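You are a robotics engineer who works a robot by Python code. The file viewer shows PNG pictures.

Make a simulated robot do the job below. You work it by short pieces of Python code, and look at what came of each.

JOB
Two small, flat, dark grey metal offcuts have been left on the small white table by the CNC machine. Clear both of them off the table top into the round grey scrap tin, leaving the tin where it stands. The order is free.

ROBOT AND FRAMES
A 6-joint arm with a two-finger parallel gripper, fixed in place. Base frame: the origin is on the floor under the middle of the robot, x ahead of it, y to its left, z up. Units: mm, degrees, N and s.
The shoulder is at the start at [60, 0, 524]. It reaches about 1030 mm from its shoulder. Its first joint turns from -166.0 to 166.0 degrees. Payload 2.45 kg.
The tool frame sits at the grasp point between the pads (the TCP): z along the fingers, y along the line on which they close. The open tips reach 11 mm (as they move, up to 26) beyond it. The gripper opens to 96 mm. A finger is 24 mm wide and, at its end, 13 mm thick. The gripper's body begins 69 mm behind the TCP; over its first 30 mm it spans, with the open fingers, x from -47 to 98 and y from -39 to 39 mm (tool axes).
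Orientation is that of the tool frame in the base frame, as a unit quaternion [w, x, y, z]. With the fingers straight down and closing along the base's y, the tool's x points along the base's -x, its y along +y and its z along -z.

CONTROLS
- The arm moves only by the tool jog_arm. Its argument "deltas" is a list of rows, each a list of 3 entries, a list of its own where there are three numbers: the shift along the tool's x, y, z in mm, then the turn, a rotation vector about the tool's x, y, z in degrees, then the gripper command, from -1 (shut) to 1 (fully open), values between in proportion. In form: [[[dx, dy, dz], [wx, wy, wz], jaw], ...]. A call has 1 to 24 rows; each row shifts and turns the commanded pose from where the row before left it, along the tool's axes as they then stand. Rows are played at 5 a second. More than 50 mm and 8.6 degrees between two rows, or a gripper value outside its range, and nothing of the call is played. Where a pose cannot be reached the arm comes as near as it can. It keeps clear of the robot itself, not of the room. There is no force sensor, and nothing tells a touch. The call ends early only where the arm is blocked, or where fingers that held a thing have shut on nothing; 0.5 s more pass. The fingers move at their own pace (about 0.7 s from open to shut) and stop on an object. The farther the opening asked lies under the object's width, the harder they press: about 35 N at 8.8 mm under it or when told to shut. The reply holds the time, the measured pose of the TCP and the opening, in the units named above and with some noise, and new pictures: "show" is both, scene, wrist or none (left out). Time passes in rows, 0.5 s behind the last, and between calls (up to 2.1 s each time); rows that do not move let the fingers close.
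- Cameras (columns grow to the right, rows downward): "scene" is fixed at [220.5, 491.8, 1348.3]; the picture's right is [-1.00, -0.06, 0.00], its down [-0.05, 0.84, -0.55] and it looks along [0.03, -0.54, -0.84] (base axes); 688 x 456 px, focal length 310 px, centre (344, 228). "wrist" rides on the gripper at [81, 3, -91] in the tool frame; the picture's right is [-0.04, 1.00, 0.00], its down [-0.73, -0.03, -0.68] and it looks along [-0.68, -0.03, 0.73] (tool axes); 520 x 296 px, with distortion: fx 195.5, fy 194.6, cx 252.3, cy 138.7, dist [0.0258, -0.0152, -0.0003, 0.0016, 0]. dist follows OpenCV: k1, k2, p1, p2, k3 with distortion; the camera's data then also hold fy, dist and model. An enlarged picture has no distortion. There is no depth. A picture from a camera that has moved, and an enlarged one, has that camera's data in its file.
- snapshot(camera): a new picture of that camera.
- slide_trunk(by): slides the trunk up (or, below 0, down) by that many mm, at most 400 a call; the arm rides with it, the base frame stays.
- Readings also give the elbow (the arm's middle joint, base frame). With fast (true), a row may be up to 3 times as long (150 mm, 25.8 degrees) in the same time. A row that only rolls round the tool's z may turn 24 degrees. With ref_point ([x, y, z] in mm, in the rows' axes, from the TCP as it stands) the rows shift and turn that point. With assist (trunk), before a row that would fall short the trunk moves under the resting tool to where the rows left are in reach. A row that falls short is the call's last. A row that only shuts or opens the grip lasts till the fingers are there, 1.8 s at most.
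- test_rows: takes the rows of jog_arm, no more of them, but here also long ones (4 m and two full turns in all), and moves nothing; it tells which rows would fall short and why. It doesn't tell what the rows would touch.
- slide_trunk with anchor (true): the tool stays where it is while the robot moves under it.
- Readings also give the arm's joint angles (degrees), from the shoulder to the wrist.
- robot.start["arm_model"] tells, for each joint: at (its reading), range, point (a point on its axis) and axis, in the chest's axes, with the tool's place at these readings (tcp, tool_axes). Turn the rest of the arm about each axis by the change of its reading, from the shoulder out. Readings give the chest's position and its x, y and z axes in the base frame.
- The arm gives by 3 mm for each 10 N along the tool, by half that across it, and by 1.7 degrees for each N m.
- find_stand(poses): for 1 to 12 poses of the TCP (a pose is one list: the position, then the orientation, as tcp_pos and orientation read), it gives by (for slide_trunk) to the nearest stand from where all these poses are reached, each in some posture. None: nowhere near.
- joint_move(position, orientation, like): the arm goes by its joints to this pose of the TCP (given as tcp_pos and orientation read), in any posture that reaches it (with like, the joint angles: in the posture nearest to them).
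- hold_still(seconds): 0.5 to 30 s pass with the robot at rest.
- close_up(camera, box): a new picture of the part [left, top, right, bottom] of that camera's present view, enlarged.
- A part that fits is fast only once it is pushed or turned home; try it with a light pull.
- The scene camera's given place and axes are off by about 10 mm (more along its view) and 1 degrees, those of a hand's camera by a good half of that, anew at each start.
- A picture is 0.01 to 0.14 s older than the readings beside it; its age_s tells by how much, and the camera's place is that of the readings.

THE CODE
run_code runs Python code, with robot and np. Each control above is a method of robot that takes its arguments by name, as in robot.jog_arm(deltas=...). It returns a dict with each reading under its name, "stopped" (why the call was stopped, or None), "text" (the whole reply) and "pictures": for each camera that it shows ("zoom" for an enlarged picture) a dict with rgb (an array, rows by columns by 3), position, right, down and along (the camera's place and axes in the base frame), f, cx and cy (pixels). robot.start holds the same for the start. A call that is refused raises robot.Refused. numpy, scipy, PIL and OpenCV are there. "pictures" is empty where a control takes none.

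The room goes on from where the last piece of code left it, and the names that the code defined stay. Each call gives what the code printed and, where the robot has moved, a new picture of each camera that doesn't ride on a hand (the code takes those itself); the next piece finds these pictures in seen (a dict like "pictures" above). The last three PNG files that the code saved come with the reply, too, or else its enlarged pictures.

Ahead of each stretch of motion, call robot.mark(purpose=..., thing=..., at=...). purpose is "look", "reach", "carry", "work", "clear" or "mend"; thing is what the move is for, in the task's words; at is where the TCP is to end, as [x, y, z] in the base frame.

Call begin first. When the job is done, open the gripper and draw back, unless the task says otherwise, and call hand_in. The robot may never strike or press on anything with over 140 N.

Request:
begin()

```text
The code runs in /workdir/runs/start0.
t: 0.0
tcp_pos: [367.7, -10.0, 848.3]
orientation: [0.001, 0.0, 1.0, 0.0]
width: 96.2
joint angles: [2.0, -13.2, 0.0, 89.4, 0.0, 103.9, -2.0]
elbow: [2.7, 2.5, 939.6]
trunk travel left (down, up): [-59.0, 91.0]
chest position: [-0.4, -0.6, 524.2]
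chest axes: [[1.0, 0.0, 0.0], [0.0, 1.0, -0.0001], [0.0, 0.0001, 1.0]]
at 0 s; pictures: scene
```

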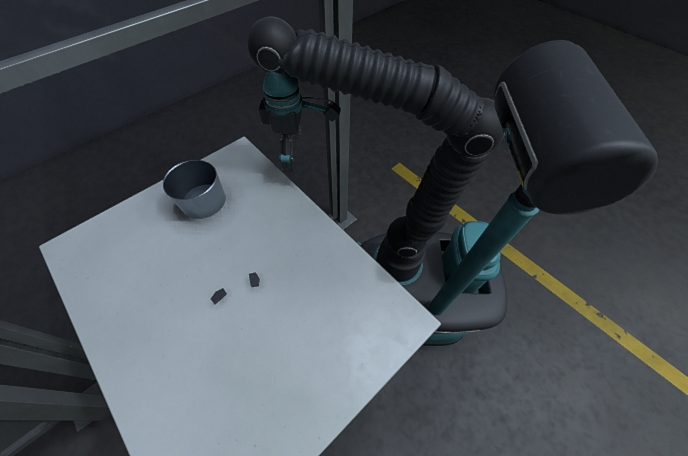

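```python
from PIL import Image
print(robot.start.keys())
print(robot.start['arm_model'])
for k,v in robot.start['pictures'].items(): print(k,{a:b for a,b in v.items() if a!='rgb'})
z1=robot.close_up(camera='scene',box=[190,255,280,315])
z2=robot.close_up(camera='scene',box=[140,145,260,225])
w=robot.snapshot(camera='wrist')
print(w['text'])
for r in (z1,z2,w):
    for k,v in r['pictures'].items(): print(k,v['rgb'].shape,{a:b for a,b in v.items() if a!='rgb'})
Image.fromarray(z1['pictures']['zoom']['rgb']).save('a.png')
Image.fromarray(z2['pictures']['zoom']['rgb']).save('b.png')
Image.fromarray(w['pictures']['wrist']['rgb']).resize((1040,592)).save('c.png')
```

```text
dict_keys(['stopped', 'text', 't', 'tcp_pos', 'orientation', 'width', 'joint angles', 'elbow', 'trunk travel left (down, up)', 'chest position', 'chest axes', 'pictures', 'arm_model'])
{'at': [1.96, -13.24, 0.0, 89.36, 0.0, 103.88, -1.96], 'range': [[-164.0, 164.0], [-84.0, 118.0], [0.0, 0.0], [2.0, 147.0], [-164.0, 164.0], [-115.0, 115.0], [-172.0, 172.0]], 'point': [[60.0, 0.0, -174.9], [60.0, 0.0, 0.1], [31.4, 0.9, 121.6], [3.7, 1.8, 414.2], [113.3, -1.9, 482.5], [366.7, -10.6, 545.2], [366.7, -10.6, 475.2]], 'axis': [[0.0, 0.0001, -1.0], [0.0342, 0.9994, 0.0001], [0.0, 0.0, 0.0], [0.0342, 0.9994, 0.0001], [0.9702, -0.0332, 0.24], [0.0342, 0.9994, 0.0], [0.0, 0.0, -1.0]], 'slides': [False, False, False, False, False, False, False], 'tcp': [366.7, -10.6, 323.6], 'tool_axes': [[-1.0, 0.0001, 0.0], [0.0001, 1.0, 0.0], [0.0, 0.0, -1.0]]}
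scene {'position': array([ 220.5,  491.8, 1348.3]), 'right': array([-0.9982, -0.0597,  0.    ]), 'down': array([-0.0501,  0.8365, -0.5456]), 'along': array([ 0.0326, -0.5446, -0.838 ]), 'f': 309.5, 'cx': 344.0, 'cy': 228.0, 'age_s': 0.082}
wrist {'position': array([285.7,  -7.6, 936.9]), 'right': array([4.000e-02, 9.992e-01, 3.000e-04]), 'down': array([ 0.7334, -0.0295,  0.6792]), 'along': array([ 0.6786, -0.0269, -0.7341]), 'f': 195.5, 'cx': 252.3, 'cy': 138.7, 'fy': 194.6, 'dist': array([ 0.0258, -0.0152, -0.0003,  0.0016,  0.    ]), 'model': 'radial', 'age_s': 0.047}
taken
zoom (456, 688, 3) {'position': array([ 220.5,  491.8, 1348.3]), 'right': array([-0.9982, -0.0597,  0.    ]), 'down': array([-0.0501,  0.8365, -0.5456]), 'along': array([ 0.0326, -0.5446, -0.838 ]), 'f': 2352.1, 'cx': 1172.4, 'cy': -205.2, 'age_s': 0.082}
zoom (456, 688, 3) {'position': array([ 220.5,  491.8, 1348.3]), 'right': array([-0.9982, -0.0597,  0.    ]), 'down': array([-0.0501,  0.8365, -0.5456]), 'along': array([ 0.0326, -0.5446, -0.838 ]), 'f': 1764.0, 'cx': 1164.8, 'cy': 473.1, 'age_s': 0.082}
wrist (296, 520, 3) {'position': array([285.7,  -7.6, 936.9]), 'right': array([4.000e-02, 9.992e-01, 3.000e-04]), 'down': array([ 0.7334, -0.0295,  0.6792]), 'along': array([ 0.6786, -0.0269, -0.7341]), 'f': 195.5, 'cx': 252.3, 'cy': 138.7, 'fy': 194.6, 'dist': array([ 0.0258, -0.0152, -0.0003,  0.0016,  0.    ]), 'model': 'radial', 'age_s': 0.047}
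at 0 s; pictures: a.png, b.png, c.png
```

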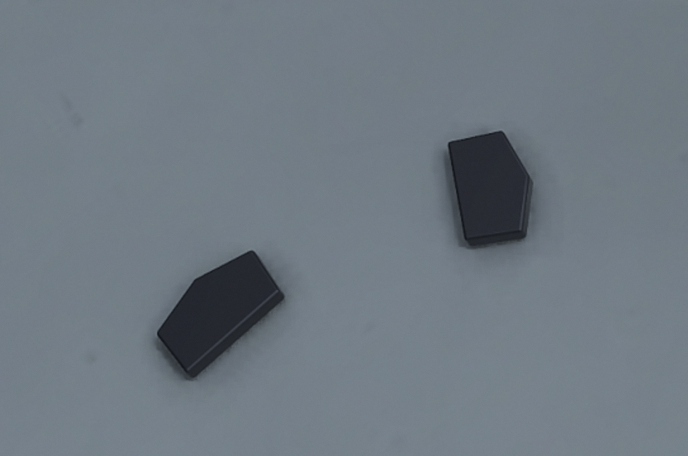

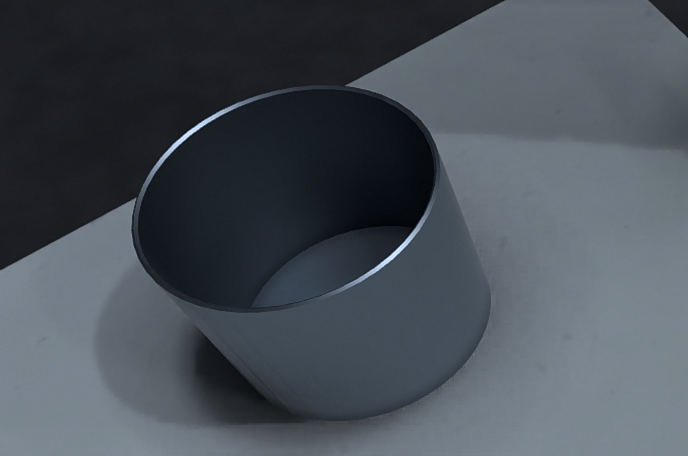

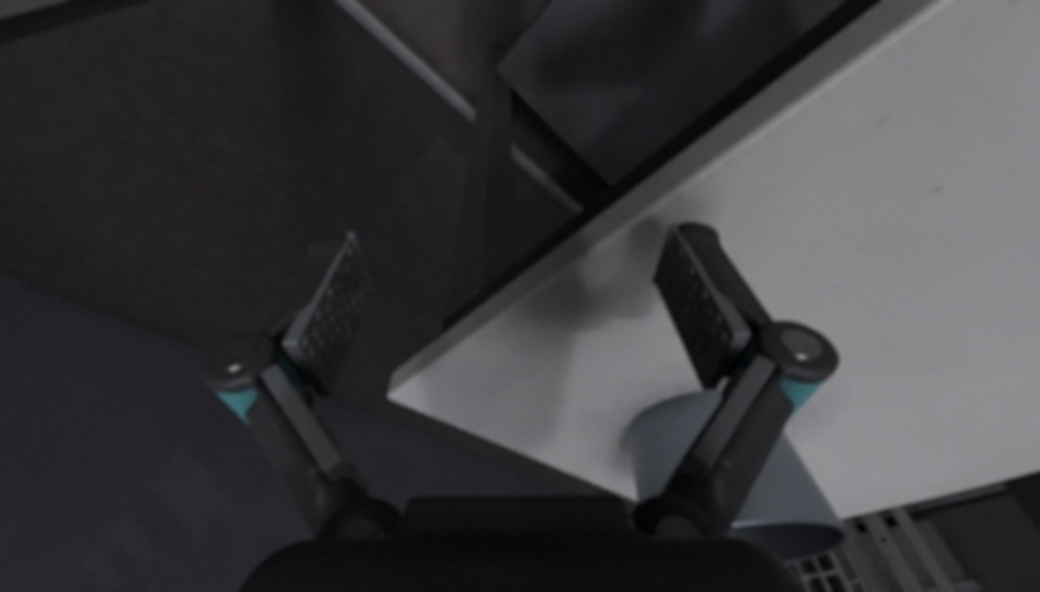

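```python
import cv2
from scipy.spatial.transform import Rotation as Rot
def ray(p,u,v):
    if 'dist' in p and p.get('dist') is not None:
        K=np.array([[p['f'],0,p['cx']],[0,p.get('fy',p['f']),p['cy']],[0,0,1]])
        x,y=cv2.undistortPoints(np.array([[[u,v]]],float),K,np.array(p['dist'],float))[0,0]
    else:
        x=(u-p['cx'])/p['f']; y=(v-p['cy'])/p.get('fy',p['f'])
    d=x*np.array(p['right'])+y*np.array(p['down'])+np.array(p['along'])
    return np.array(p['position'],float), d/np.linalg.norm(d)
def onz(p,u,v,z):
    o,d=ray(p,u,v); return o+d*(z-o[2])/d[2]
def tri(rs):
    A=np.zeros((3,3));b=np.zeros(3)
    for o,d in rs:
        M=np.eye(3)-np.outer(d,d);A+=M;b+=M@o
    X=np.linalg.solve(A,b)
    return X,[np.linalg.norm(np.cross(X-o,d)) for o,d in rs]
def proj(p,X):
    X=np.atleast_2d(X)-np.array(p['position'])
    c=np.stack([X@p['right'],X@p['down'],X@p['along']],1)
    if 'dist' in p and p.get('dist') is not None:
        K=np.array([[p['f'],0,p['cx']],[0,p.get('fy',p['f']),p['cy']],[0,0,1]])
        return cv2.projectPoints(c,np.zeros(3),np.zeros(3),K,np.array(p['dist'],float))[0][:,0]
    return np.stack([p['f']*c[:,0]/c[:,2]+p['cx'],p.get('fy',p['f'])*c[:,1]/c[:,2]+p['cy']],1)
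def save(p,name,g=1.0,s=1):
    a=np.clip(255*(p['rgb']/255.)**g,0,255).astype(np.uint8)
    im=Image.fromarray(a)
    if s!=1: im=im.resize((int(a.shape[1]*s),int(a.shape[0]*s)),Image.BICUBIC)
    im.save(name)
Z1=z1['pictures']['zoom'];Z2=z2['pictures']['zoom'];W0=w['pictures']['wrist'];S0=robot.start['pictures']['scene']
print(tri([ray(S0,245,137),ray(W0,195,198.5)]))
za=robot.close_up(camera='scene',box=[225,115,325,185])['pictures']['zoom']
zb=robot.close_up(camera='wrist',box=[170,150,290,220])['pictures']['zoom']
zc=robot.close_up(camera='wrist',box=[290,180,460,296])['pictures']['zoom']
save(za,'a.png',.7);save(zb,'b.png',.7);save(zc,'c.png',.7)
for v in (za,zb,zc): print(v['rgb'].shape,{a:b for a,b in v.items() if a!='rgb'})
```

```text
(array([497.5958229 , -90.87705106, 822.26003617]), [np.float64(11.127216021006843), np.float64(11.127216021006747)])
(456, 688, 3) {'position': array([ 220.5,  491.8, 1348.3]), 'right': array([-0.9982, -0.0597,  0.    ]), 'down': array([-0.0501,  0.8365, -0.5456]), 'along': array([ 0.0326, -0.5446, -0.838 ]), 'f': 2016.1, 'cx': 793.5, 'cy': 736.1, 'age_s': 0.082}
(295, 520, 3) {'position': array([285.7,  -7.6, 936.9]), 'right': array([4.000e-02, 9.992e-01, 3.000e-04]), 'down': array([ 0.7334, -0.0295,  0.6792]), 'along': array([ 0.6786, -0.0269, -0.7341]), 'f': 823.1, 'cx': 353.5, 'cy': -47.7, 'age_s': 0.047}
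(295, 520, 3) {'position': array([285.7,  -7.6, 936.9]), 'right': array([4.000e-02, 9.992e-01, 3.000e-04]), 'down': array([ 0.7334, -0.0295,  0.6792]), 'along': array([ 0.6786, -0.0269, -0.7341]), 'f': 493.6, 'cx': -48.3, 'cy': -103.9, 'age_s': 0.047}
at 0 s; pictures: a.png, b.png, c.png
```

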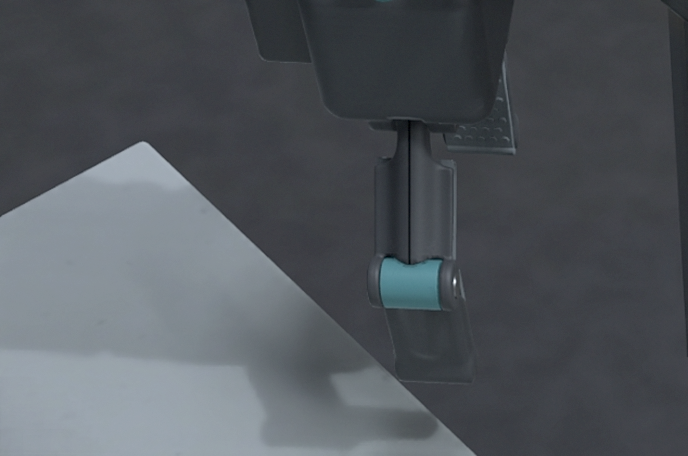

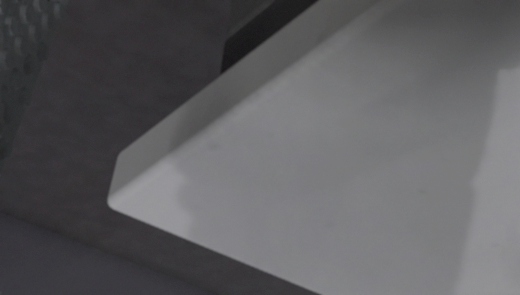

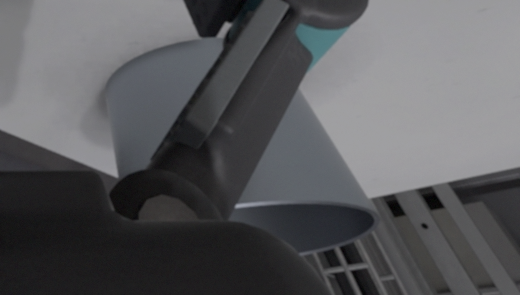

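```python
print(tri([ray(za,144,140),ray(zb,108,206)]))
for z in (760,780,800,820):
    print(z)
    C=[onz(S0,*p,z) for p in [(245,137),(39.5,246.5),(441,323),(130,455),(319,455)]]
    print(np.round(C)); a=C[1]-C[0];b=C[2]-C[0]; print(np.linalg.norm(a),np.linalg.norm(b),np.degrees(np.arccos(a@b/np.linalg.norm(a)/np.linalg.norm(b))))
    print('A',onz(Z1,488,185,z),'B',onz(Z1,218,310,z))
for P in ([367.7-12,-10+48+13,837],[367.7+12,-10+48+13,837],[367.7-12,-10+48,837],[367.7-12,-10-48,837],[367.7+12,-10-48,837]):
    print(P,proj(za,P),proj(W0,P)*2)
zd=robot.close_up(camera='wrist',box=[340,0,520,110])['pictures']['zoom']
ze=robot.close_up(camera='scene',box=[230,170,380,270])['pictures']['zoom']
zf=robot.close_up(camera='wrist',box=[130,80,390,228])['pictures']['zoom']
def stretch(p,name,lo=None,hi=None,s=1):
    a=p['rgb'].astype(float)
    lo=np.percentile(a,20) if lo is None else lo; hi=np.percentile(a,99.5) if hi is None else hi
    im=Image.fromarray(np.clip((a-lo)/(hi-lo)*255,0,255).astype(np.uint8))
    if s!=1: im=im.resize((int(a.shape[1]*s),int(a.shape[0]*s)),Image.BICUBIC)
    im.save(name)
stretch(zd,'a.png');stretch(ze,'b.png',80,160);save(zf,'c.png',.6,2)
```

```text
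(array([500.13152774, -93.22895039, 821.4024696 ]), [np.float64(11.358557682194842), np.float64(11.3585576821951)])
760
[[ 539. -178.  760.]
 [ 904.  197.  760.]
 [  48.  312.  760.]
 [ 546.  544.  760.]
 [ 257.  527.  760.]]
523.7184541817916 694.1862061227647 89.27793998999917
A [419.91685877 245.67500403 760.        ] B [482.64378394 284.65222018 760.        ]
780
[[ 528. -155.  780.]
 [ 881.  207.  780.]
 [  53.  319.  780.]
 [ 535.  542.  780.]
 [ 256.  526.  780.]]
505.91398523119534 670.5864710854447 89.27793998999917
A [413.13743131 254.04233348 780.        ] B [473.7318756  291.69447005 780.        ]
800
[[ 517. -132.  800.]
 [ 858.  217.  800.]
 [  59.  325.  800.]
 [ 524.  541.  800.]
 [ 254.  524.  800.]]
488.1095162805989 646.9867360481248 89.27793998999915
A [406.35800385 262.40966294 800.        ] B [464.81996725 298.73671991 800.        ]
820
[[ 506. -110.  820.]
 [ 834.  227.  820.]
 [  65.  331.  820.]
 [ 513.  539.  820.]
 [ 253.  523.  820.]]
470.30504733000254 623.387001010805 89.27793998999915
A [399.57857639 270.7769924  820.        ] B [455.90805891 305.77896978 820.        ]
[355.7, 51, 837] [[468.01483815 446.87641967]] [[707.41624    217.36247106]]
[379.7, 51, 837] [[396.70225102 443.6141247 ]] [[685.51406446 275.52283572]]
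[355.7, 38, 837] [[473.70450248 417.64707411]] [[663.60607356 218.93865256]]
[355.7, -58, 837] [[512.31459373 219.29658577]] [[352.01362343 229.3876669 ]]
[379.7, -58, 837] [[446.7292841  216.54134685]] [[372.7953712  284.63377485]]
at 0 s; pictures: a.png, b.png, c.png
```

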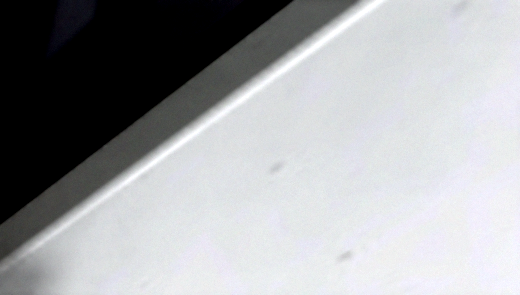

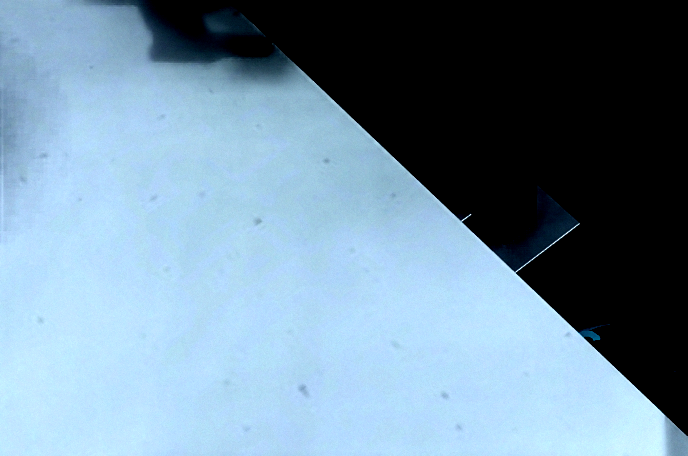

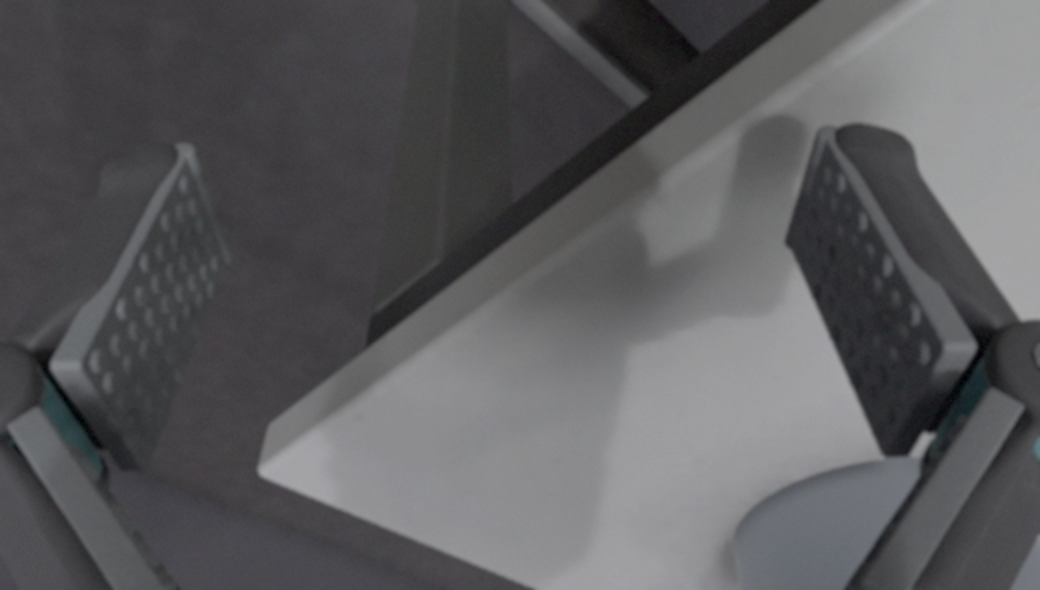

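```python
from scipy.optimize import least_squares
def Rq(q): return Rot.from_quat([q[1],q[2],q[3],q[0]]).as_matrix()
def adj(p,e):
    # e: 3 shift in camera axes, 3 rot (deg) in camera axes
    M=np.stack([p['right'],p['down'],p['along']],1)
    q=dict(p); q['position']=np.array(p['position'])+M@e[:3]
    M2=M@Rot.from_rotvec(np.radians(e[3:])).as_matrix()
    q['right'],q['down'],q['along']=M2.T
    return q
known=[('s',za,(473,381),[355.7,51,837],2.5),('s',za,(401,380),[379.7,51,837],2.5),('s',za,(515,153),[355.7,-58,837],2.5),('s',za,(448,151),[379.7,-58,837],2.5),
       ('w',zf,(825/2,130/2),[355.7,38,837],2),('w',zf,(190/2,146/2),[355.7,-58,837],2),('w',zf,(786/2,243/2),[379.7,38,837],2),('w',zf,(231/2,260/2),[379.7,-58,837],2)]
pts={'corner':[('s',za,(144,140)),('w',zb,(108,206))],
     'm1':[('s',ze,(326,160)),('w',zd,(277,167))],
     'm2':[('s',ze,(258,221)),('w',zd,(345,257))],
     'm3':[('s',ze,(393,195)),('w',zd,(460,8))]}
def solve(pts,free={},verbose=True):
    names=list(pts); fn=list(free)
    def res(x):
        E={'s':x[:6],'w':x[6:12]};zt=x[12];r=[]
        r+=list(x[:6]/[8,8,14,.8,.8,.8])+list(x[6:12]/[4,4,6,.5,.5,.5])
        for c,p,uv,X,s in known:
            o,d=ray(adj(p,E[c]),*uv); r+=list(np.cross(X-o,d)/s)
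        for i,n in enumerate(names):
            X=np.r_[x[13+2*i:15+2*i],zt]
            for c,p,uv in pts[n]:
                o,d=ray(adj(p,E[c]),*uv); r+=list(np.cross(X-o,d)/.8)
        k=13+2*len(names)
        for i,n in enumerate(fn):
            X=x[k+3*i:k+3*i+3]
            for c,p,uv in free[n]:
                o,d=ray(adj(p,E[c]),*uv); r+=list(np.cross(X-o,d)/.8)
        return np.array(r)
    x0=np.r_[np.zeros(12),780,np.concatenate([onz(pts[n][0][1],*pts[n][0][2],780)[:2] for n in names]+[onz(free[n][0][1],*free[n][0][2],780) for n in fn])]
    s=least_squares(res,x0)
    sd=np.sqrt(np.diag(np.linalg.inv(s.jac.T@s.jac)))
    out={n:np.r_[s.x[13+2*i:15+2*i],s.x[12]] for i,n in enumerate(names)}
    k=13+2*len(names); out.update({n:s.x[k+3*i:k+3*i+3] for i,n in enumerate(fn)})
    if verbose:
        print('cost',s.cost,'es',s.x[:6].round(2),'ew',s.x[6:12].round(2),'zt',s.x[12].round(1),'+-',sd[12].round(1))
        for n in out: print(n,out[n].round(1))
    return s.x[:6],s.x[6:12],s.x[12],out
es,ew,zt,out=solve(pts)
Z1a=adj(Z1,es);Z2a=adj(Z2,es)
Apx=[(448,143),(502,131),(528,178),(523,231),(465,238)]
Bpx=[(252,250),(279,289),(189,369),(157,333),(194,280)]
for n,px in (('A',Apx),('B',Bpx)):
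    P=np.array([onz(Z1a,*p,zt+5) for p in px]);print(n,P.round(1),P.mean(0))
    for i in range(5):
        d=P[(i+1)%5]-P[i];print('  edge',i,np.linalg.norm(d).round(1),np.degrees(np.arctan2(d[1],d[0])).round(1))
def circ(P):
    A=np.c_[2*P[:,:2],np.ones(len(P))];b=(P[:,:2]**2).sum(1);c=np.linalg.lstsq(A,b,rcond=None)[0];return c[:2],np.sqrt(c[2]+c[0]**2+c[1]**2)
rim=[(132,228),(160,155),(230,105),(320,85),(400,105),(441,170),(415,238),(340,293),(240,312),(165,287)]
base=[(491,300),(470,355),(420,396),(340,420),(290,412)]
print('base',circ(np.array([onz(Z2a,*p,zt) for p in base])))
for h in (60,70,80,90,100): print(h,circ(np.array([onz(Z2a,*p,zt+h) for p in rim])))
```

```text
cost 2.9847856283275744 es [-4.79  7.09  9.35 -1.12  0.03  0.36] ew [-1.43 -1.95  0.66 -0.1   0.   -0.36] zt 806.3 +- 1.9
corner [505.9 -91.1 806.3]
m1 [338.5 110.6 806.3]
m2 [365.2 145.9 806.3]
m3 [305.8 128.5 806.3]
A [[413.7 273.9 811.3]
 [401.3 270.1 811.3]
 [392.6 281.8 811.3]
 [391.1 295.1 811.3]
 [404.4 297.6 811.3]] [400.603191   283.71015945 811.30209476]
  edge 0 12.9 -163.0
  edge 1 14.6 126.6
  edge 2 13.4 96.4
  edge 3 13.5 10.4
  edge 4 25.4 -68.7
B [[453.8 303.2 811.3]
 [445.1 312.3 811.3]
 [460.8 332.2 811.3]
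 [470.5 324.2 811.3]
 [465.5 311.2 811.3]] [459.12021905 316.62870851 811.30209476]
  edge 0 12.7 134.0
  edge 1 25.4 51.7
  edge 2 12.6 -39.4
  edge 3 14.0 -111.1
  edge 4 14.1 -145.5
base (array([548.3654936 , 109.42410304]), np.float64(46.36920639655048))
60 (array([554.72979964, 101.18146147]), np.float64(52.22045493522152))
70 (array([547.72349779, 109.51130051]), np.float64(51.110064921418775))
80 (array([540.71719595, 117.84113954]), np.float64(49.99967490760911))
90 (array([533.7108941 , 126.17097857]), np.float64(48.8892848938077))
100 (array([526.70459226, 134.50081761]), np.float64(47.77889487999668))
at 0 s; pictures: none, as the robot has not moved
```

```python
print('knuckle',tri([ray(adj(za,es),457,284),ray(adj(W0,ew),400,171)]))
R0=np.diag([-1.,1,-1])
def Ry(yaw): return Rot.from_euler('z',yaw,degrees=True).as_matrix()@R0
def jw(w): return float(np.clip(w/48-1,-1,1))
cmd={'p':np.array([367.2,-10.3,848.0]),'yaw':0.,'w':96.}
def plan(ctrl,yaw,wd,n,wfrom=0.,wto=1.):
    # Bezier path from the commanded pose through control points, eased
    P=np.array([cmd['p']]+[np.array(c,float) for c in ctrl])
    from scipy.special import comb
    t=np.linspace(0,1,400);k=len(P)-1
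    Bz=sum(comb(k,i)*((1-t)**(k-i)*t**i)[:,None]*P[i] for i in range(k+1))
    L=np.r_[0,np.cumsum(np.linalg.norm(np.diff(Bz,axis=0),axis=1))]
    rows=[];p=cmd['p'].copy();y=cmd['yaw']
    for i in range(1,n+1):
        u=i/n;s=0.3*u+0.7*(3*u*u-2*u**3)
        q=np.array([np.interp(s*L[-1],L,Bz[:,j]) for j in range(3)]);y2=cmd['yaw']+(yaw-cmd['yaw'])*s
        f=np.clip((u-wfrom)/(wto-wfrom),0,1)
        rows.append([(Ry(y).T@(q-p)).round(3).tolist(),[0,0,round(-(y2-y),3)],jw(cmd['w']+(wd-cmd['w'])*f)])
        p=q;y=y2
    return rows,{'p':p,'yaw':y,'w':wd}
def go(rows,new,show='none'):
    r=robot.jog_arm(deltas=rows,show=show);cmd.update(new);print(r['text']);print('cmd',cmd);return r
rows,new=plan([[385,60,905],[459,316.5,915],[459,316.5,885]],51.7,40,11,0.15,0.9)
print([round(np.linalg.norm(r[0])) for r in rows])
t=robot.test_rows(deltas=rows);print(t['text'])
```

```text
knuckle (array([354.56756693,  51.35223132, 882.38115395]), [np.float64(0.07351740386410151), np.float64(0.0735174038641255)])
[15, 25, 33, 39, 42, 43, 42, 39, 33, 25, 15]
would fall short: row 9 (row 9: joint 5 at its end (1 is at the shoulder); short by 12.0 mm and 2.0 degrees; the last pose is in reach with the trunk moved by 50.0 mm; with assist the robot looks for a place from which the rows are in reach)
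at 0 s; pictures: scene
```

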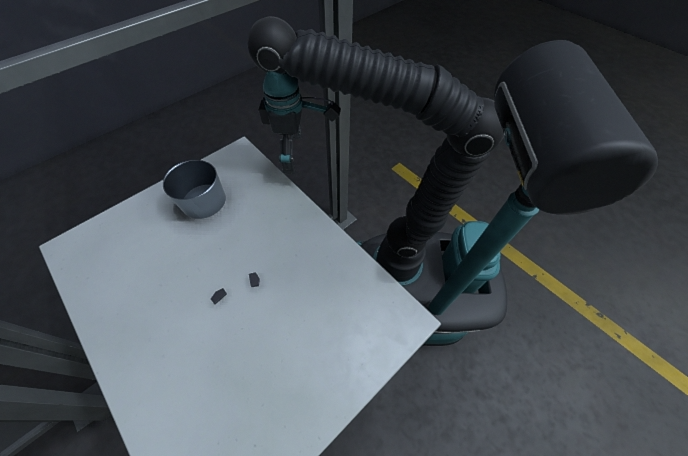

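```python
def quat(yaw):
    q=Rot.from_matrix(Ry(yaw)).as_quat();return [q[3],q[0],q[1],q[2]]
poses=[[459,316,890]+quat(51.7),[459,316,830]+quat(51.7),[548,109,935]+quat(80),[510,210,935]+quat(70),[548,109,850]+quat(80),[400,284,830]+quat(111),[400,284,900]+quat(111),[548,109,950]+quat(111)]
print(robot.find_stand(poses=poses)['text'])
def j5(p,tr):
    r=np.hypot(p[0]-60,p[1]);h=p[2]+221.6-(524.2+tr)
    L1=np.hypot(56.3,414.1);L2=np.hypot(363.2,131)
    d=np.hypot(r,h);a=np.arctan2(h,r);b=np.arccos((L2**2+d*d-L1**2)/(2*L2*d))
    return 103.88+np.degrees(a-b)-np.degrees(np.arctan2(131,363.2))
for tr in (0,50,70,85,91): print(tr,[round(j5(p,tr),1) for p in [[367.7,-10,848]]+poses])
```

```text
by: None
code6:9: RuntimeWarning: invalid value encountered in arccos
  d=np.hypot(r,h);a=np.arctan2(h,r);b=np.arccos((L2**2+d*d-L1**2)/(2*L2*d))
0 [np.float64(103.9), np.float64(117.7), np.float64(104.8), np.float64(nan), np.float64(nan), np.float64(107.9), np.float64(101.6), np.float64(114.2), np.float64(nan)]
50 [np.float64(96.5), np.float64(106.6), np.float64(96.1), np.float64(115.4), np.float64(115.0), np.float64(98.9), np.float64(93.6), np.float64(104.9), np.float64(119.2)]
70 [np.float64(93.6), np.float64(102.9), np.float64(92.9), np.float64(110.9), np.float64(110.6), np.float64(95.6), np.float64(90.6), np.float64(101.6), np.float64(114.2)]
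85 [np.float64(91.4), np.float64(100.3), np.float64(90.6), np.float64(107.9), np.float64(107.7), np.float64(93.3), np.float64(88.3), np.float64(99.1), np.float64(110.9)]
91 [np.float64(90.5), np.float64(99.3), np.float64(89.6), np.float64(106.8), np.float64(106.5), np.float64(92.3), np.float64(87.4), np.float64(98.2), np.float64(109.7)]
at 0 s; pictures: scene
```

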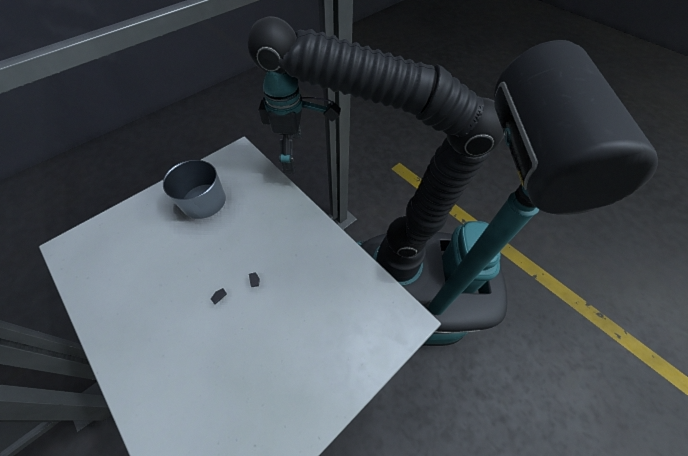

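```python
fs=robot.find_stand(poses=poses[:2]+[[548,109,925]+quat(80),[510,210,925]+quat(70)]+poses[4:7]);print(fs['text'])
if fs.get('by') is not None and fs['by']<=85:
    robot.mark(purpose='reach',thing='first metal offcut',at=[459,316.5,885])
    r=robot.slide_trunk(by=max(80,fs['by']));print(r['text'])
    W1=robot.snapshot(camera='wrist')['pictures']['wrist']
    W1z=robot.close_up(camera='wrist',box=[250,130,450,260])['pictures']['zoom']
    cmd['p']=np.array(r['tcp_pos'])
    rows,new=plan([[445,270,915],[459,316.5,885]],51.7,40,11,0.1,0.9)
    t=robot.test_rows(deltas=rows);print(t['text'])
    if 'would fall short: row' not in t['text']:
        r=go(rows,new,'wrist');W2=r['pictures']['wrist'];r2=r
        save(W2,'b.png',.8,2)
    save(W1,'a.png',.8,2)
```

```text
by: None
at 0 s; pictures: scene
```

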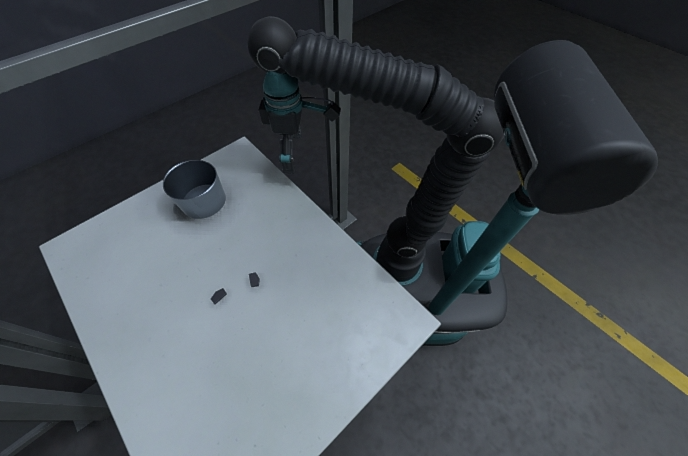

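```python
for p in poses+[[548,109,z]+quat(80) for z in (925,915,905,890)]+[[367.7,-10,848]+quat(0)]:
    fs=robot.find_stand(poses=[p]);print(np.round(p,2),fs['text'])
print(fs.keys())
for z in (915,925,935):
    rows,new=plan([[548,109,z]],80,40,14);print(z,robot.test_rows(deltas=rows)['text'])
```

```text
[ 4.59e+02  3.16e+02  8.90e+02  0.00e+00 -4.40e-01  9.00e-01  0.00e+00] by: None
[ 4.59e+02  3.16e+02  8.30e+02  0.00e+00 -4.40e-01  9.00e-01  0.00e+00] by: 0.0
[ 5.48e+02  1.09e+02  9.35e+02  0.00e+00 -6.40e-01  7.70e-01  0.00e+00] by: None
[ 5.10e+02  2.10e+02  9.35e+02  0.00e+00 -5.70e-01  8.20e-01  0.00e+00] by: None
[ 5.48e+02  1.09e+02  8.50e+02  0.00e+00 -6.40e-01  7.70e-01  0.00e+00] by: 0.0
[ 4.00e+02  2.84e+02  8.30e+02  0.00e+00  8.20e-01 -5.70e-01  0.00e+00] by: 0.0
[ 4.00e+02  2.84e+02  9.00e+02  0.00e+00  8.20e-01 -5.70e-01  0.00e+00] by: 0.0
[ 5.48e+02  1.09e+02  9.50e+02  0.00e+00  8.20e-01 -5.70e-01  0.00e+00] by: None
[ 5.48e+02  1.09e+02  9.25e+02  0.00e+00 -6.40e-01  7.70e-01  0.00e+00] by: None
[ 5.48e+02  1.09e+02  9.15e+02  0.00e+00 -6.40e-01  7.70e-01  0.00e+00] by: None
[ 5.48e+02  1.09e+02  9.05e+02  0.00e+00 -6.40e-01  7.70e-01  0.00e+00] by: None
[ 5.48e+02  1.09e+02  8.90e+02  0.00e+00 -6.40e-01  7.70e-01  0.00e+00] by: None
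[367.7 -10.  848.    0.    0.    1.    0. ] by: 0.0
dict_keys(['stopped', 'text', 'by', 'pictures'])
915 would fall short: row 11, 12, 13 (row 11: joint 5 at its end (1 is at the shoulder); short by 10.0 mm and 3.0 degrees; the last pose is in reach with the trunk moved by 50.0 mm; with assist the robot looks for a place from which the rows are in reach)
925 would fall short: row 10, 11, 12, 13 (row 10: joint 5 at its end (1 is at the shoulder); short by 7.0 mm and 2.0 degrees; the last pose is in reach with the trunk moved by 50.0 mm; with assist the robot looks for a place from which the rows are in reach)
935 would fall short: row 10, 11, 12, 13 (row 10: joint 5 at its end (1 is at the shoulder); short by 19.0 mm and 6.0 degrees; the last pose is in reach with the trunk moved by 50.0 mm; with assist the robot looks for a place from which the rows are in reach)
at 0 s; pictures: scene
```

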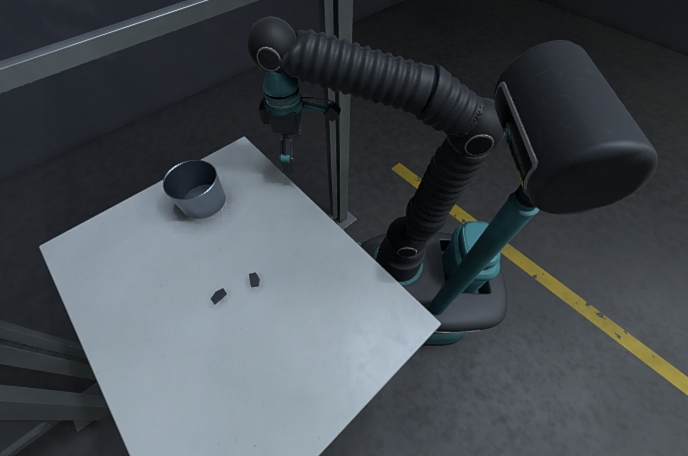

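```python
np.set_printoptions(suppress=True,precision=2)
robot.mark(purpose='reach',thing='first metal offcut',at=[459,316.5,880])
r=robot.slide_trunk(by=80);print(r['text']);r1=r
W1=robot.snapshot(camera='wrist')['pictures']['wrist']
W1z=robot.close_up(camera='wrist',box=[250,100,450,230])['pictures']['zoom']
W1c=robot.close_up(camera='wrist',box=[150,80,290,170])['pictures']['zoom']
W1m=robot.close_up(camera='wrist',box=[320,0,500,110])['pictures']['zoom']
cmd['p']=np.array(r['tcp_pos'])
rows,new=plan([[445,270,915],[459,316.5,880]],51.7,40,11,0.1,0.9)
t=robot.test_rows(deltas=rows);print(t['text'])
save(W1,'a.png',.8,2)
if 'would fall short: row' not in t['text']:
    r=go(rows,new,'wrist');W2=r['pictures']['wrist'];r2=r
    save(W2,'b.png',.8,2)
```

```text
t: 1.6
tcp_pos: [365.6, -9.8, 927.7]
orientation: [0.001, 0.0, 1.0, 0.0]
width: 96.2
joint angles: [1.9, -13.3, 0.0, 89.5, 0.0, 103.8, -1.9]
elbow: [3.7, 1.2, 1017.3]
trunk travel left (down, up): [-139.0, 11.0]
chest position: [-0.7, -0.6, 604.2]
chest axes: [[1.0, 0.0, 0.0], [0.0, 1.0, -0.0001], [0.0, 0.0001, 1.0]]
every row is in reach
t: 4.2
tcp_pos: [460.0, 317.2, 879.9]
orientation: [0.0, -0.435, 0.901, 0.0]
width: 39.5
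joint angles: [-38.4, 13.8, 0.0, 66.8, 0.0, 99.5, -13.1]
elbow: [171.2, 84.9, 997.2]
joints allow a turn about the tool's z of: [180.0, -150.0]
trunk travel left (down, up): [-139.0, 11.0]
chest position: [-0.7, -0.5, 604.2]
chest axes: [[1.0, 0.0, 0.0], [0.0, 1.0, -0.0002], [0.0, 0.0002, 1.0]]
cmd {'p': array([459. , 316.5, 880. ]), 'yaw': 51.7, 'w': 40}
at 4 s; pictures: scene, a.png, b.png
```

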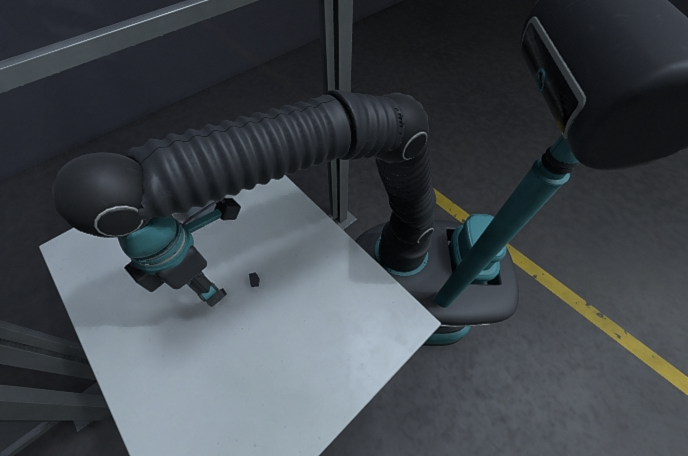

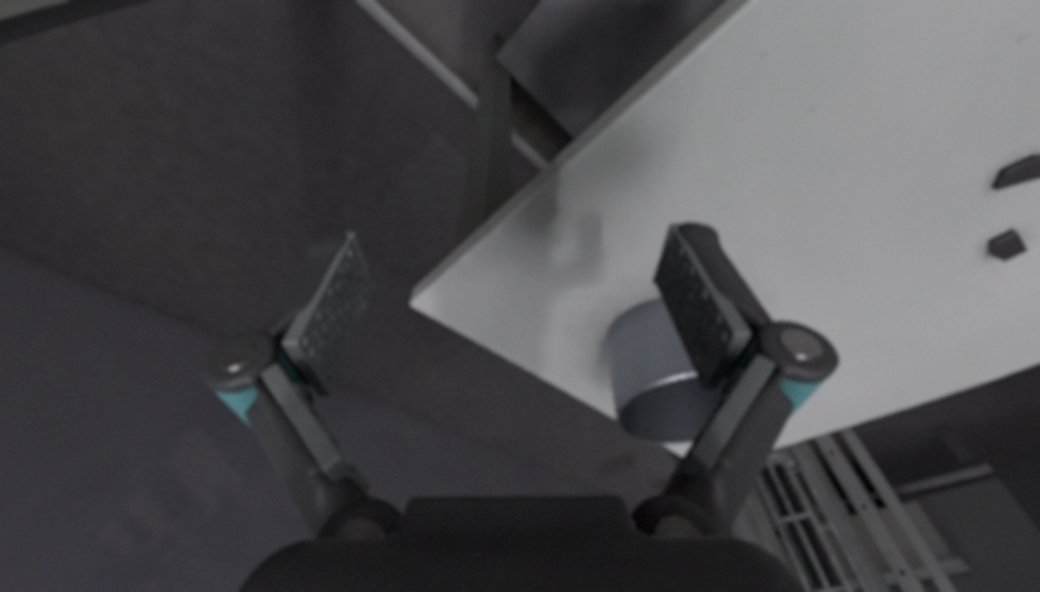

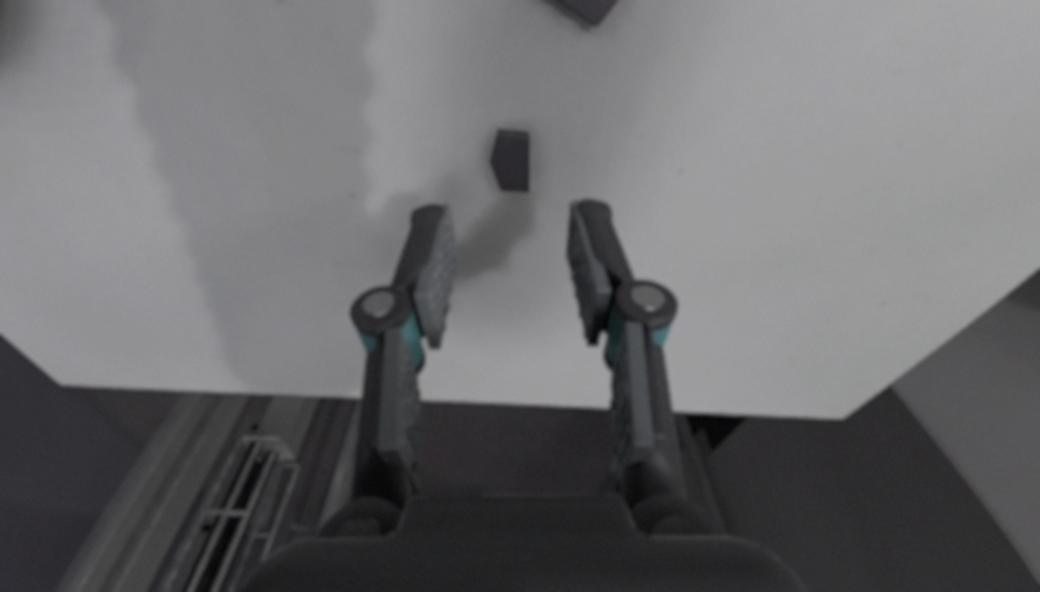

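```python
W2z=robot.close_up(camera='wrist',box=[180,55,330,140])['pictures']['zoom']
S2z=robot.close_up(camera='scene',box=[175,260,275,326])['pictures']['zoom']
W2c=robot.close_up(camera='wrist',box=[0,160,120,228])['pictures']['zoom']
save(W2z,'a.png',.7,2);save(S2z,'b.png',.6,2)
im=np.vstack([np.hstack([cv2.resize(a['rgb'],(520,296)) if a['rgb'].shape[:2]!=(295,520) else np.pad(a['rgb'],((0,1),(0,0),(0,0))) for a in row]) for row in ((W2c,W1c),(W1m,W1z))])
print([a['rgb'].shape for a in (W2z,W2c,W1c,W1m,W1z)])
Image.fromarray(np.clip((im.astype(float)-20)*1.6,0,255).astype(np.uint8)).save('c.png')
for a in (W2,W2z,W2c,W1,W1z,W1c): print(a['position'],a['along'])
```

```text
[(295, 520, 3), (295, 520, 3), (295, 520, 3), (295, 520, 3), (295, 520, 3)]
[406.4 255.2 970.4] [ 0.44  0.51 -0.73]
[406.4 255.2 970.4] [ 0.44  0.51 -0.73]
[406.4 255.2 970.4] [ 0.44  0.51 -0.73]
[ 283.6   -8.1 1017.2] [ 0.68 -0.03 -0.73]
[ 283.6   -8.1 1017.2] [ 0.68 -0.03 -0.73]
[ 283.6   -8.1 1017.2] [ 0.68 -0.03 -0.73]
at 4 s; pictures: a.png, b.png, c.png
```

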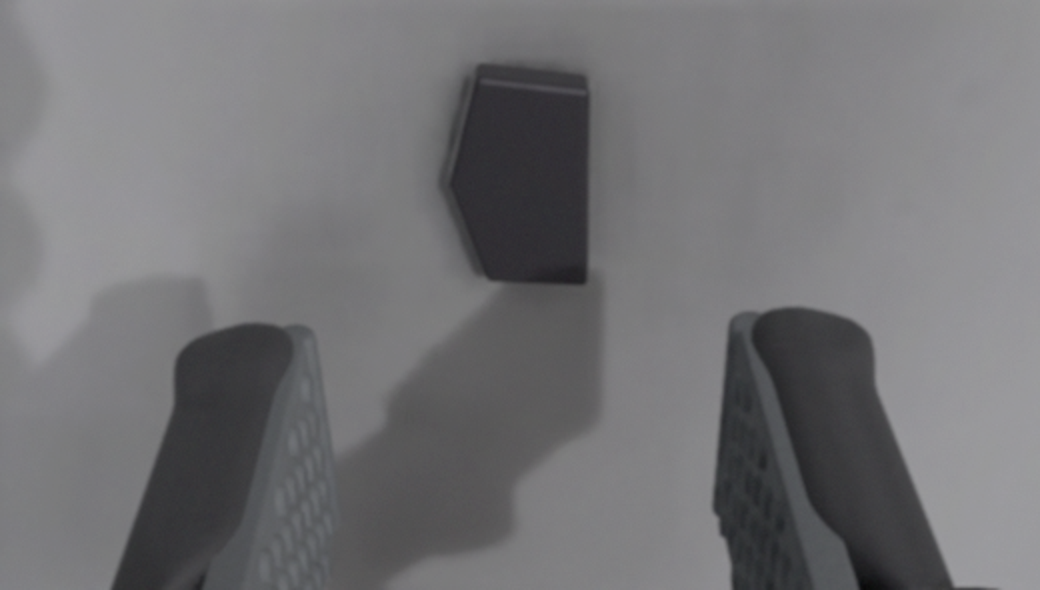

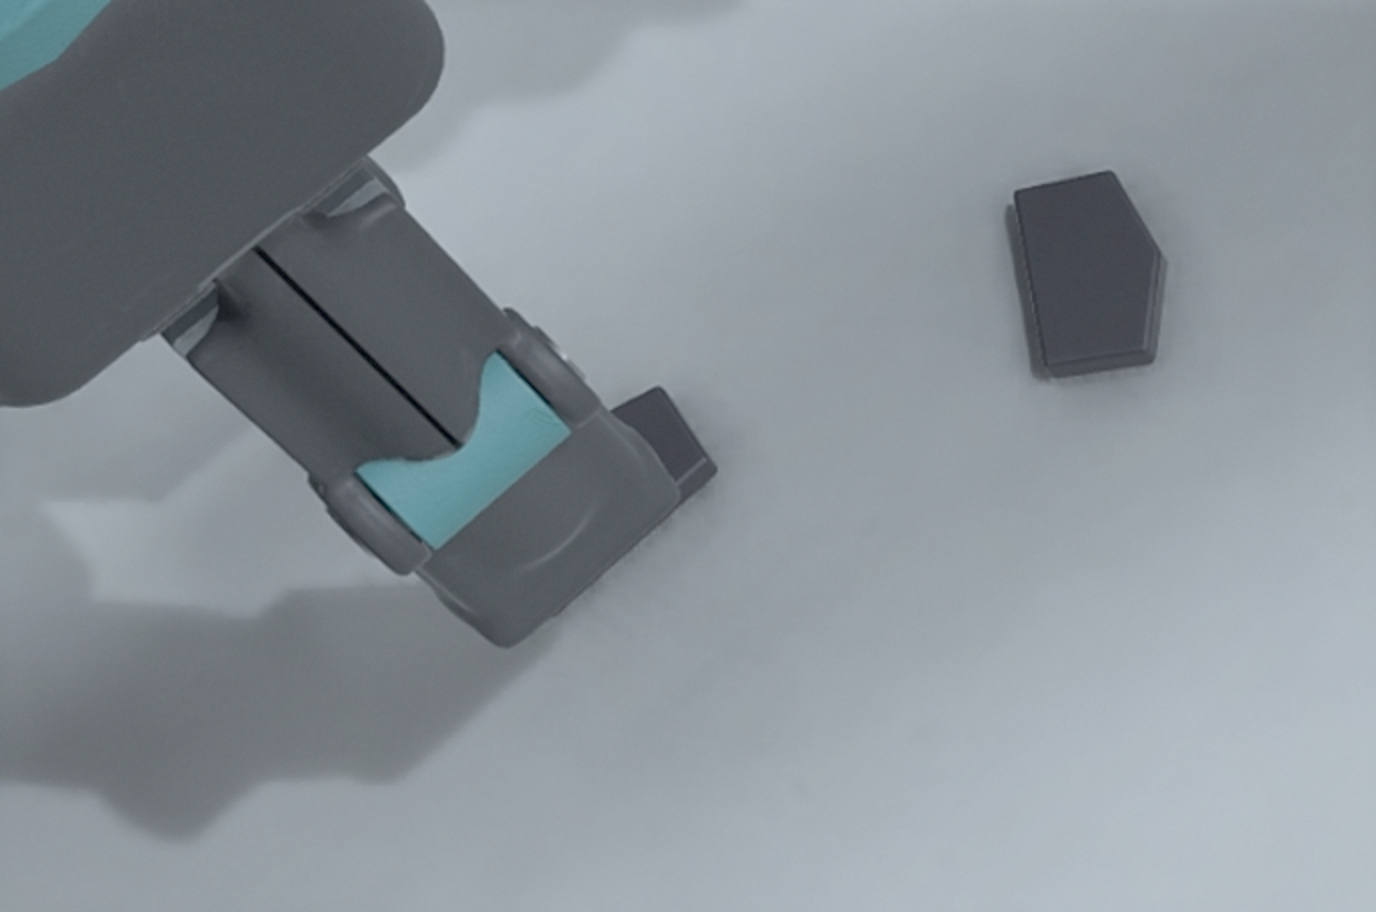

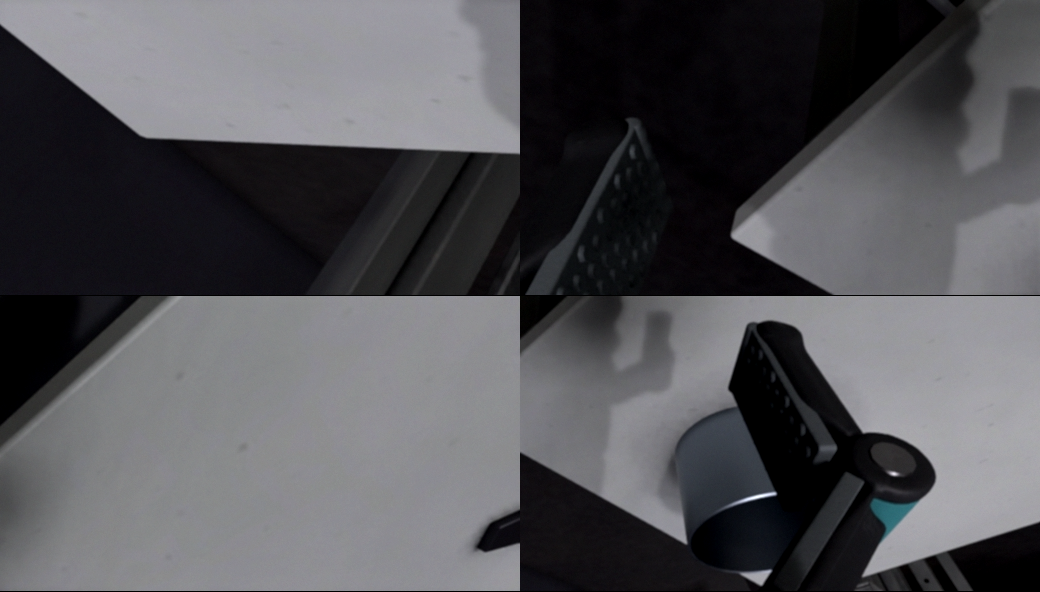

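```python
h=lambda u,v:(u/2-.25,v/2-.25)
pts['corner'].append(('w',W1c,(730-520,238)))
pts['m1'].append(('w',W1m,(180,376-296)))
pts['m2'].append(('w',W1m,(242.5,448-296)))
pts['corner2']=[('s',S0,(39.5,246.5)),('w',W2c,(142,138))]
free={'B0':[('s',Z1,(252,250)),('w',W2z,h(479,80))],
      'B1':[('s',Z1,(279,289)),('w',W2z,h(589,92))],
      'B2':[('s',Z1,(189,369)),('w',W2z,h(586,283))],
      'B3':[('s',Z1,(157,333)),('w',W2z,h(487,279))],
      'B4':[('s',Z1,(194,280)),('w',W2z,h(448,184))]}
pts['B1b']=[('s',Z1,(284,298)),('w',W2z,h(587,75))]
es,ew,zt,out=solve(pts,free)
Rt=Rq(r2['orientation']);pt=np.array(r2['tcp_pos'])
for n in free: print(n,Rt.T@(out[n]-pt))
def onx(p,uv,r,x):
    Rt=Rq(r['orientation']);pt=np.array(r['tcp_pos'])
    o,d=ray(p,*uv);o=Rt.T@(o-pt);d=Rt.T@d
    return o+d*(x-o[0])/d[0]
Wa=adj(W2z,ew)
print('tips now',onx(Wa,h(308,326),r2,12),onx(Wa,h(737,313),r2,12),onx(Wa,h(714,510),r2,-12),onx(Wa,h(805,307),r2,12))
print('tips open',onx(adj(zf,ew),h(190,144),robot.start,12),onx(adj(zf,ew),h(823,128),robot.start,12),onx(adj(zf,ew),h(786,243),robot.start,-12))
print('knuckle now',onx(adj(W2,ew),h(647,297),r2,14),onx(adj(W2,ew),h(378,302),r2,14),onx(adj(W2,ew),h(677,303),r2,13))
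print('knuckle open',onx(adj(W0,ew),h(800,342),robot.start,14),onx(adj(W0,ew),h(236,357),robot.start,14))
print('pivot',onx(adj(W0,ew),h(675,530),robot.start,14),onx(adj(W0,ew),h(355,530),robot.start,14))
```

```text
cost 5.9027576749427295 es [-3.26  6.59 14.24 -1.05 -0.13  0.32] ew [-2.46 -2.98  1.43 -0.56  0.45 -0.2 ] zt 807.3 +- 1.6
corner [504.8 -90.3 807.3]
m1 [338.1 110.  807.3]
m2 [364.6 145.3 807.3]
m3 [305.8 127.6 807.3]
corner2 [833.  235.5 807.3]
B1b [443.5 310.9 807.3]
B0 [452.2 301.4 812.2]
B1 [443.2 310.6 812.8]
B2 [458.9 330.4 812.8]
B3 [468.8 322.1 811.7]
B4 [464.  309.1 811.4]
B0 [17.26 -3.69 67.68]
B1 [15.64  9.09 67.1 ]
B2 [-9.63  9.08 67.12]
B3 [-9.37 -3.85 68.16]
B4 [ 3.9  -8.17 68.47]
tips now [ 12.   -19.91  24.6 ] [12.   21.28 24.71] [-12.    20.77  23.9 ] [12.   27.87 25.42]
tips open [ 12.   -48.85  12.4 ] [12.  48.6 11.9] [-12.    48.3   11.57]
knuckle now [ 14.    32.92 -22.01] [ 14.   -32.38 -21.6 ] [ 13.    39.86 -23.27]
knuckle open [ 14.    60.2  -34.32] [ 14.   -60.52 -35.06]
pivot [ 14.    23.3  -68.58] [ 14.   -25.32 -68.11]
at 4 s; pictures: none, as the robot has not moved
```

```python
ms=[robot.snapshot(camera='wrist') for _ in range(1)]
off=np.array([0.7,0.5,0.0])  # measured minus commanded
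cmd['p']=cmd['p']+off
robot.mark(purpose='reach',thing='first metal offcut',at=[457.5,314.8,834])
rows,new=plan([[457.5,314.8,860],[457.5,314.8,834]],51.7,32,6,0,0.6)
r=go(rows,new,'wrist');r3=r;W3=r['pictures']['wrist']
W3z=robot.close_up(camera='wrist',box=[195,85,315,153])['pictures']['zoom']
S3z=robot.close_up(camera='scene',box=[175,260,275,326])['pictures']['zoom']
save(W3z,'a.png',.7,2);save(S3z,'b.png',.6,2)
```

```text
t: 6.2
tcp_pos: [457.9, 314.5, 835.0]
orientation: [0.0, -0.435, 0.901, 0.0]
width: 31.4
joint angles: [-38.2, 11.8, 0.0, 76.1, 0.0, 92.0, -13.3]
elbow: [157.4, 78.4, 1002.2]
joints allow a turn about the tool's z of: [180.0, -150.0]
trunk travel left (down, up): [-139.0, 11.0]
chest position: [-0.8, -0.5, 604.2]
chest axes: [[1.0, 0.0, 0.0001], [0.0, 1.0, -0.0001], [-0.0001, 0.0001, 1.0]]
cmd {'p': array([457.5, 314.8, 834. ]), 'yaw': 51.7, 'w': 32}
at 6 s; pictures: scene, a.png, b.png
```

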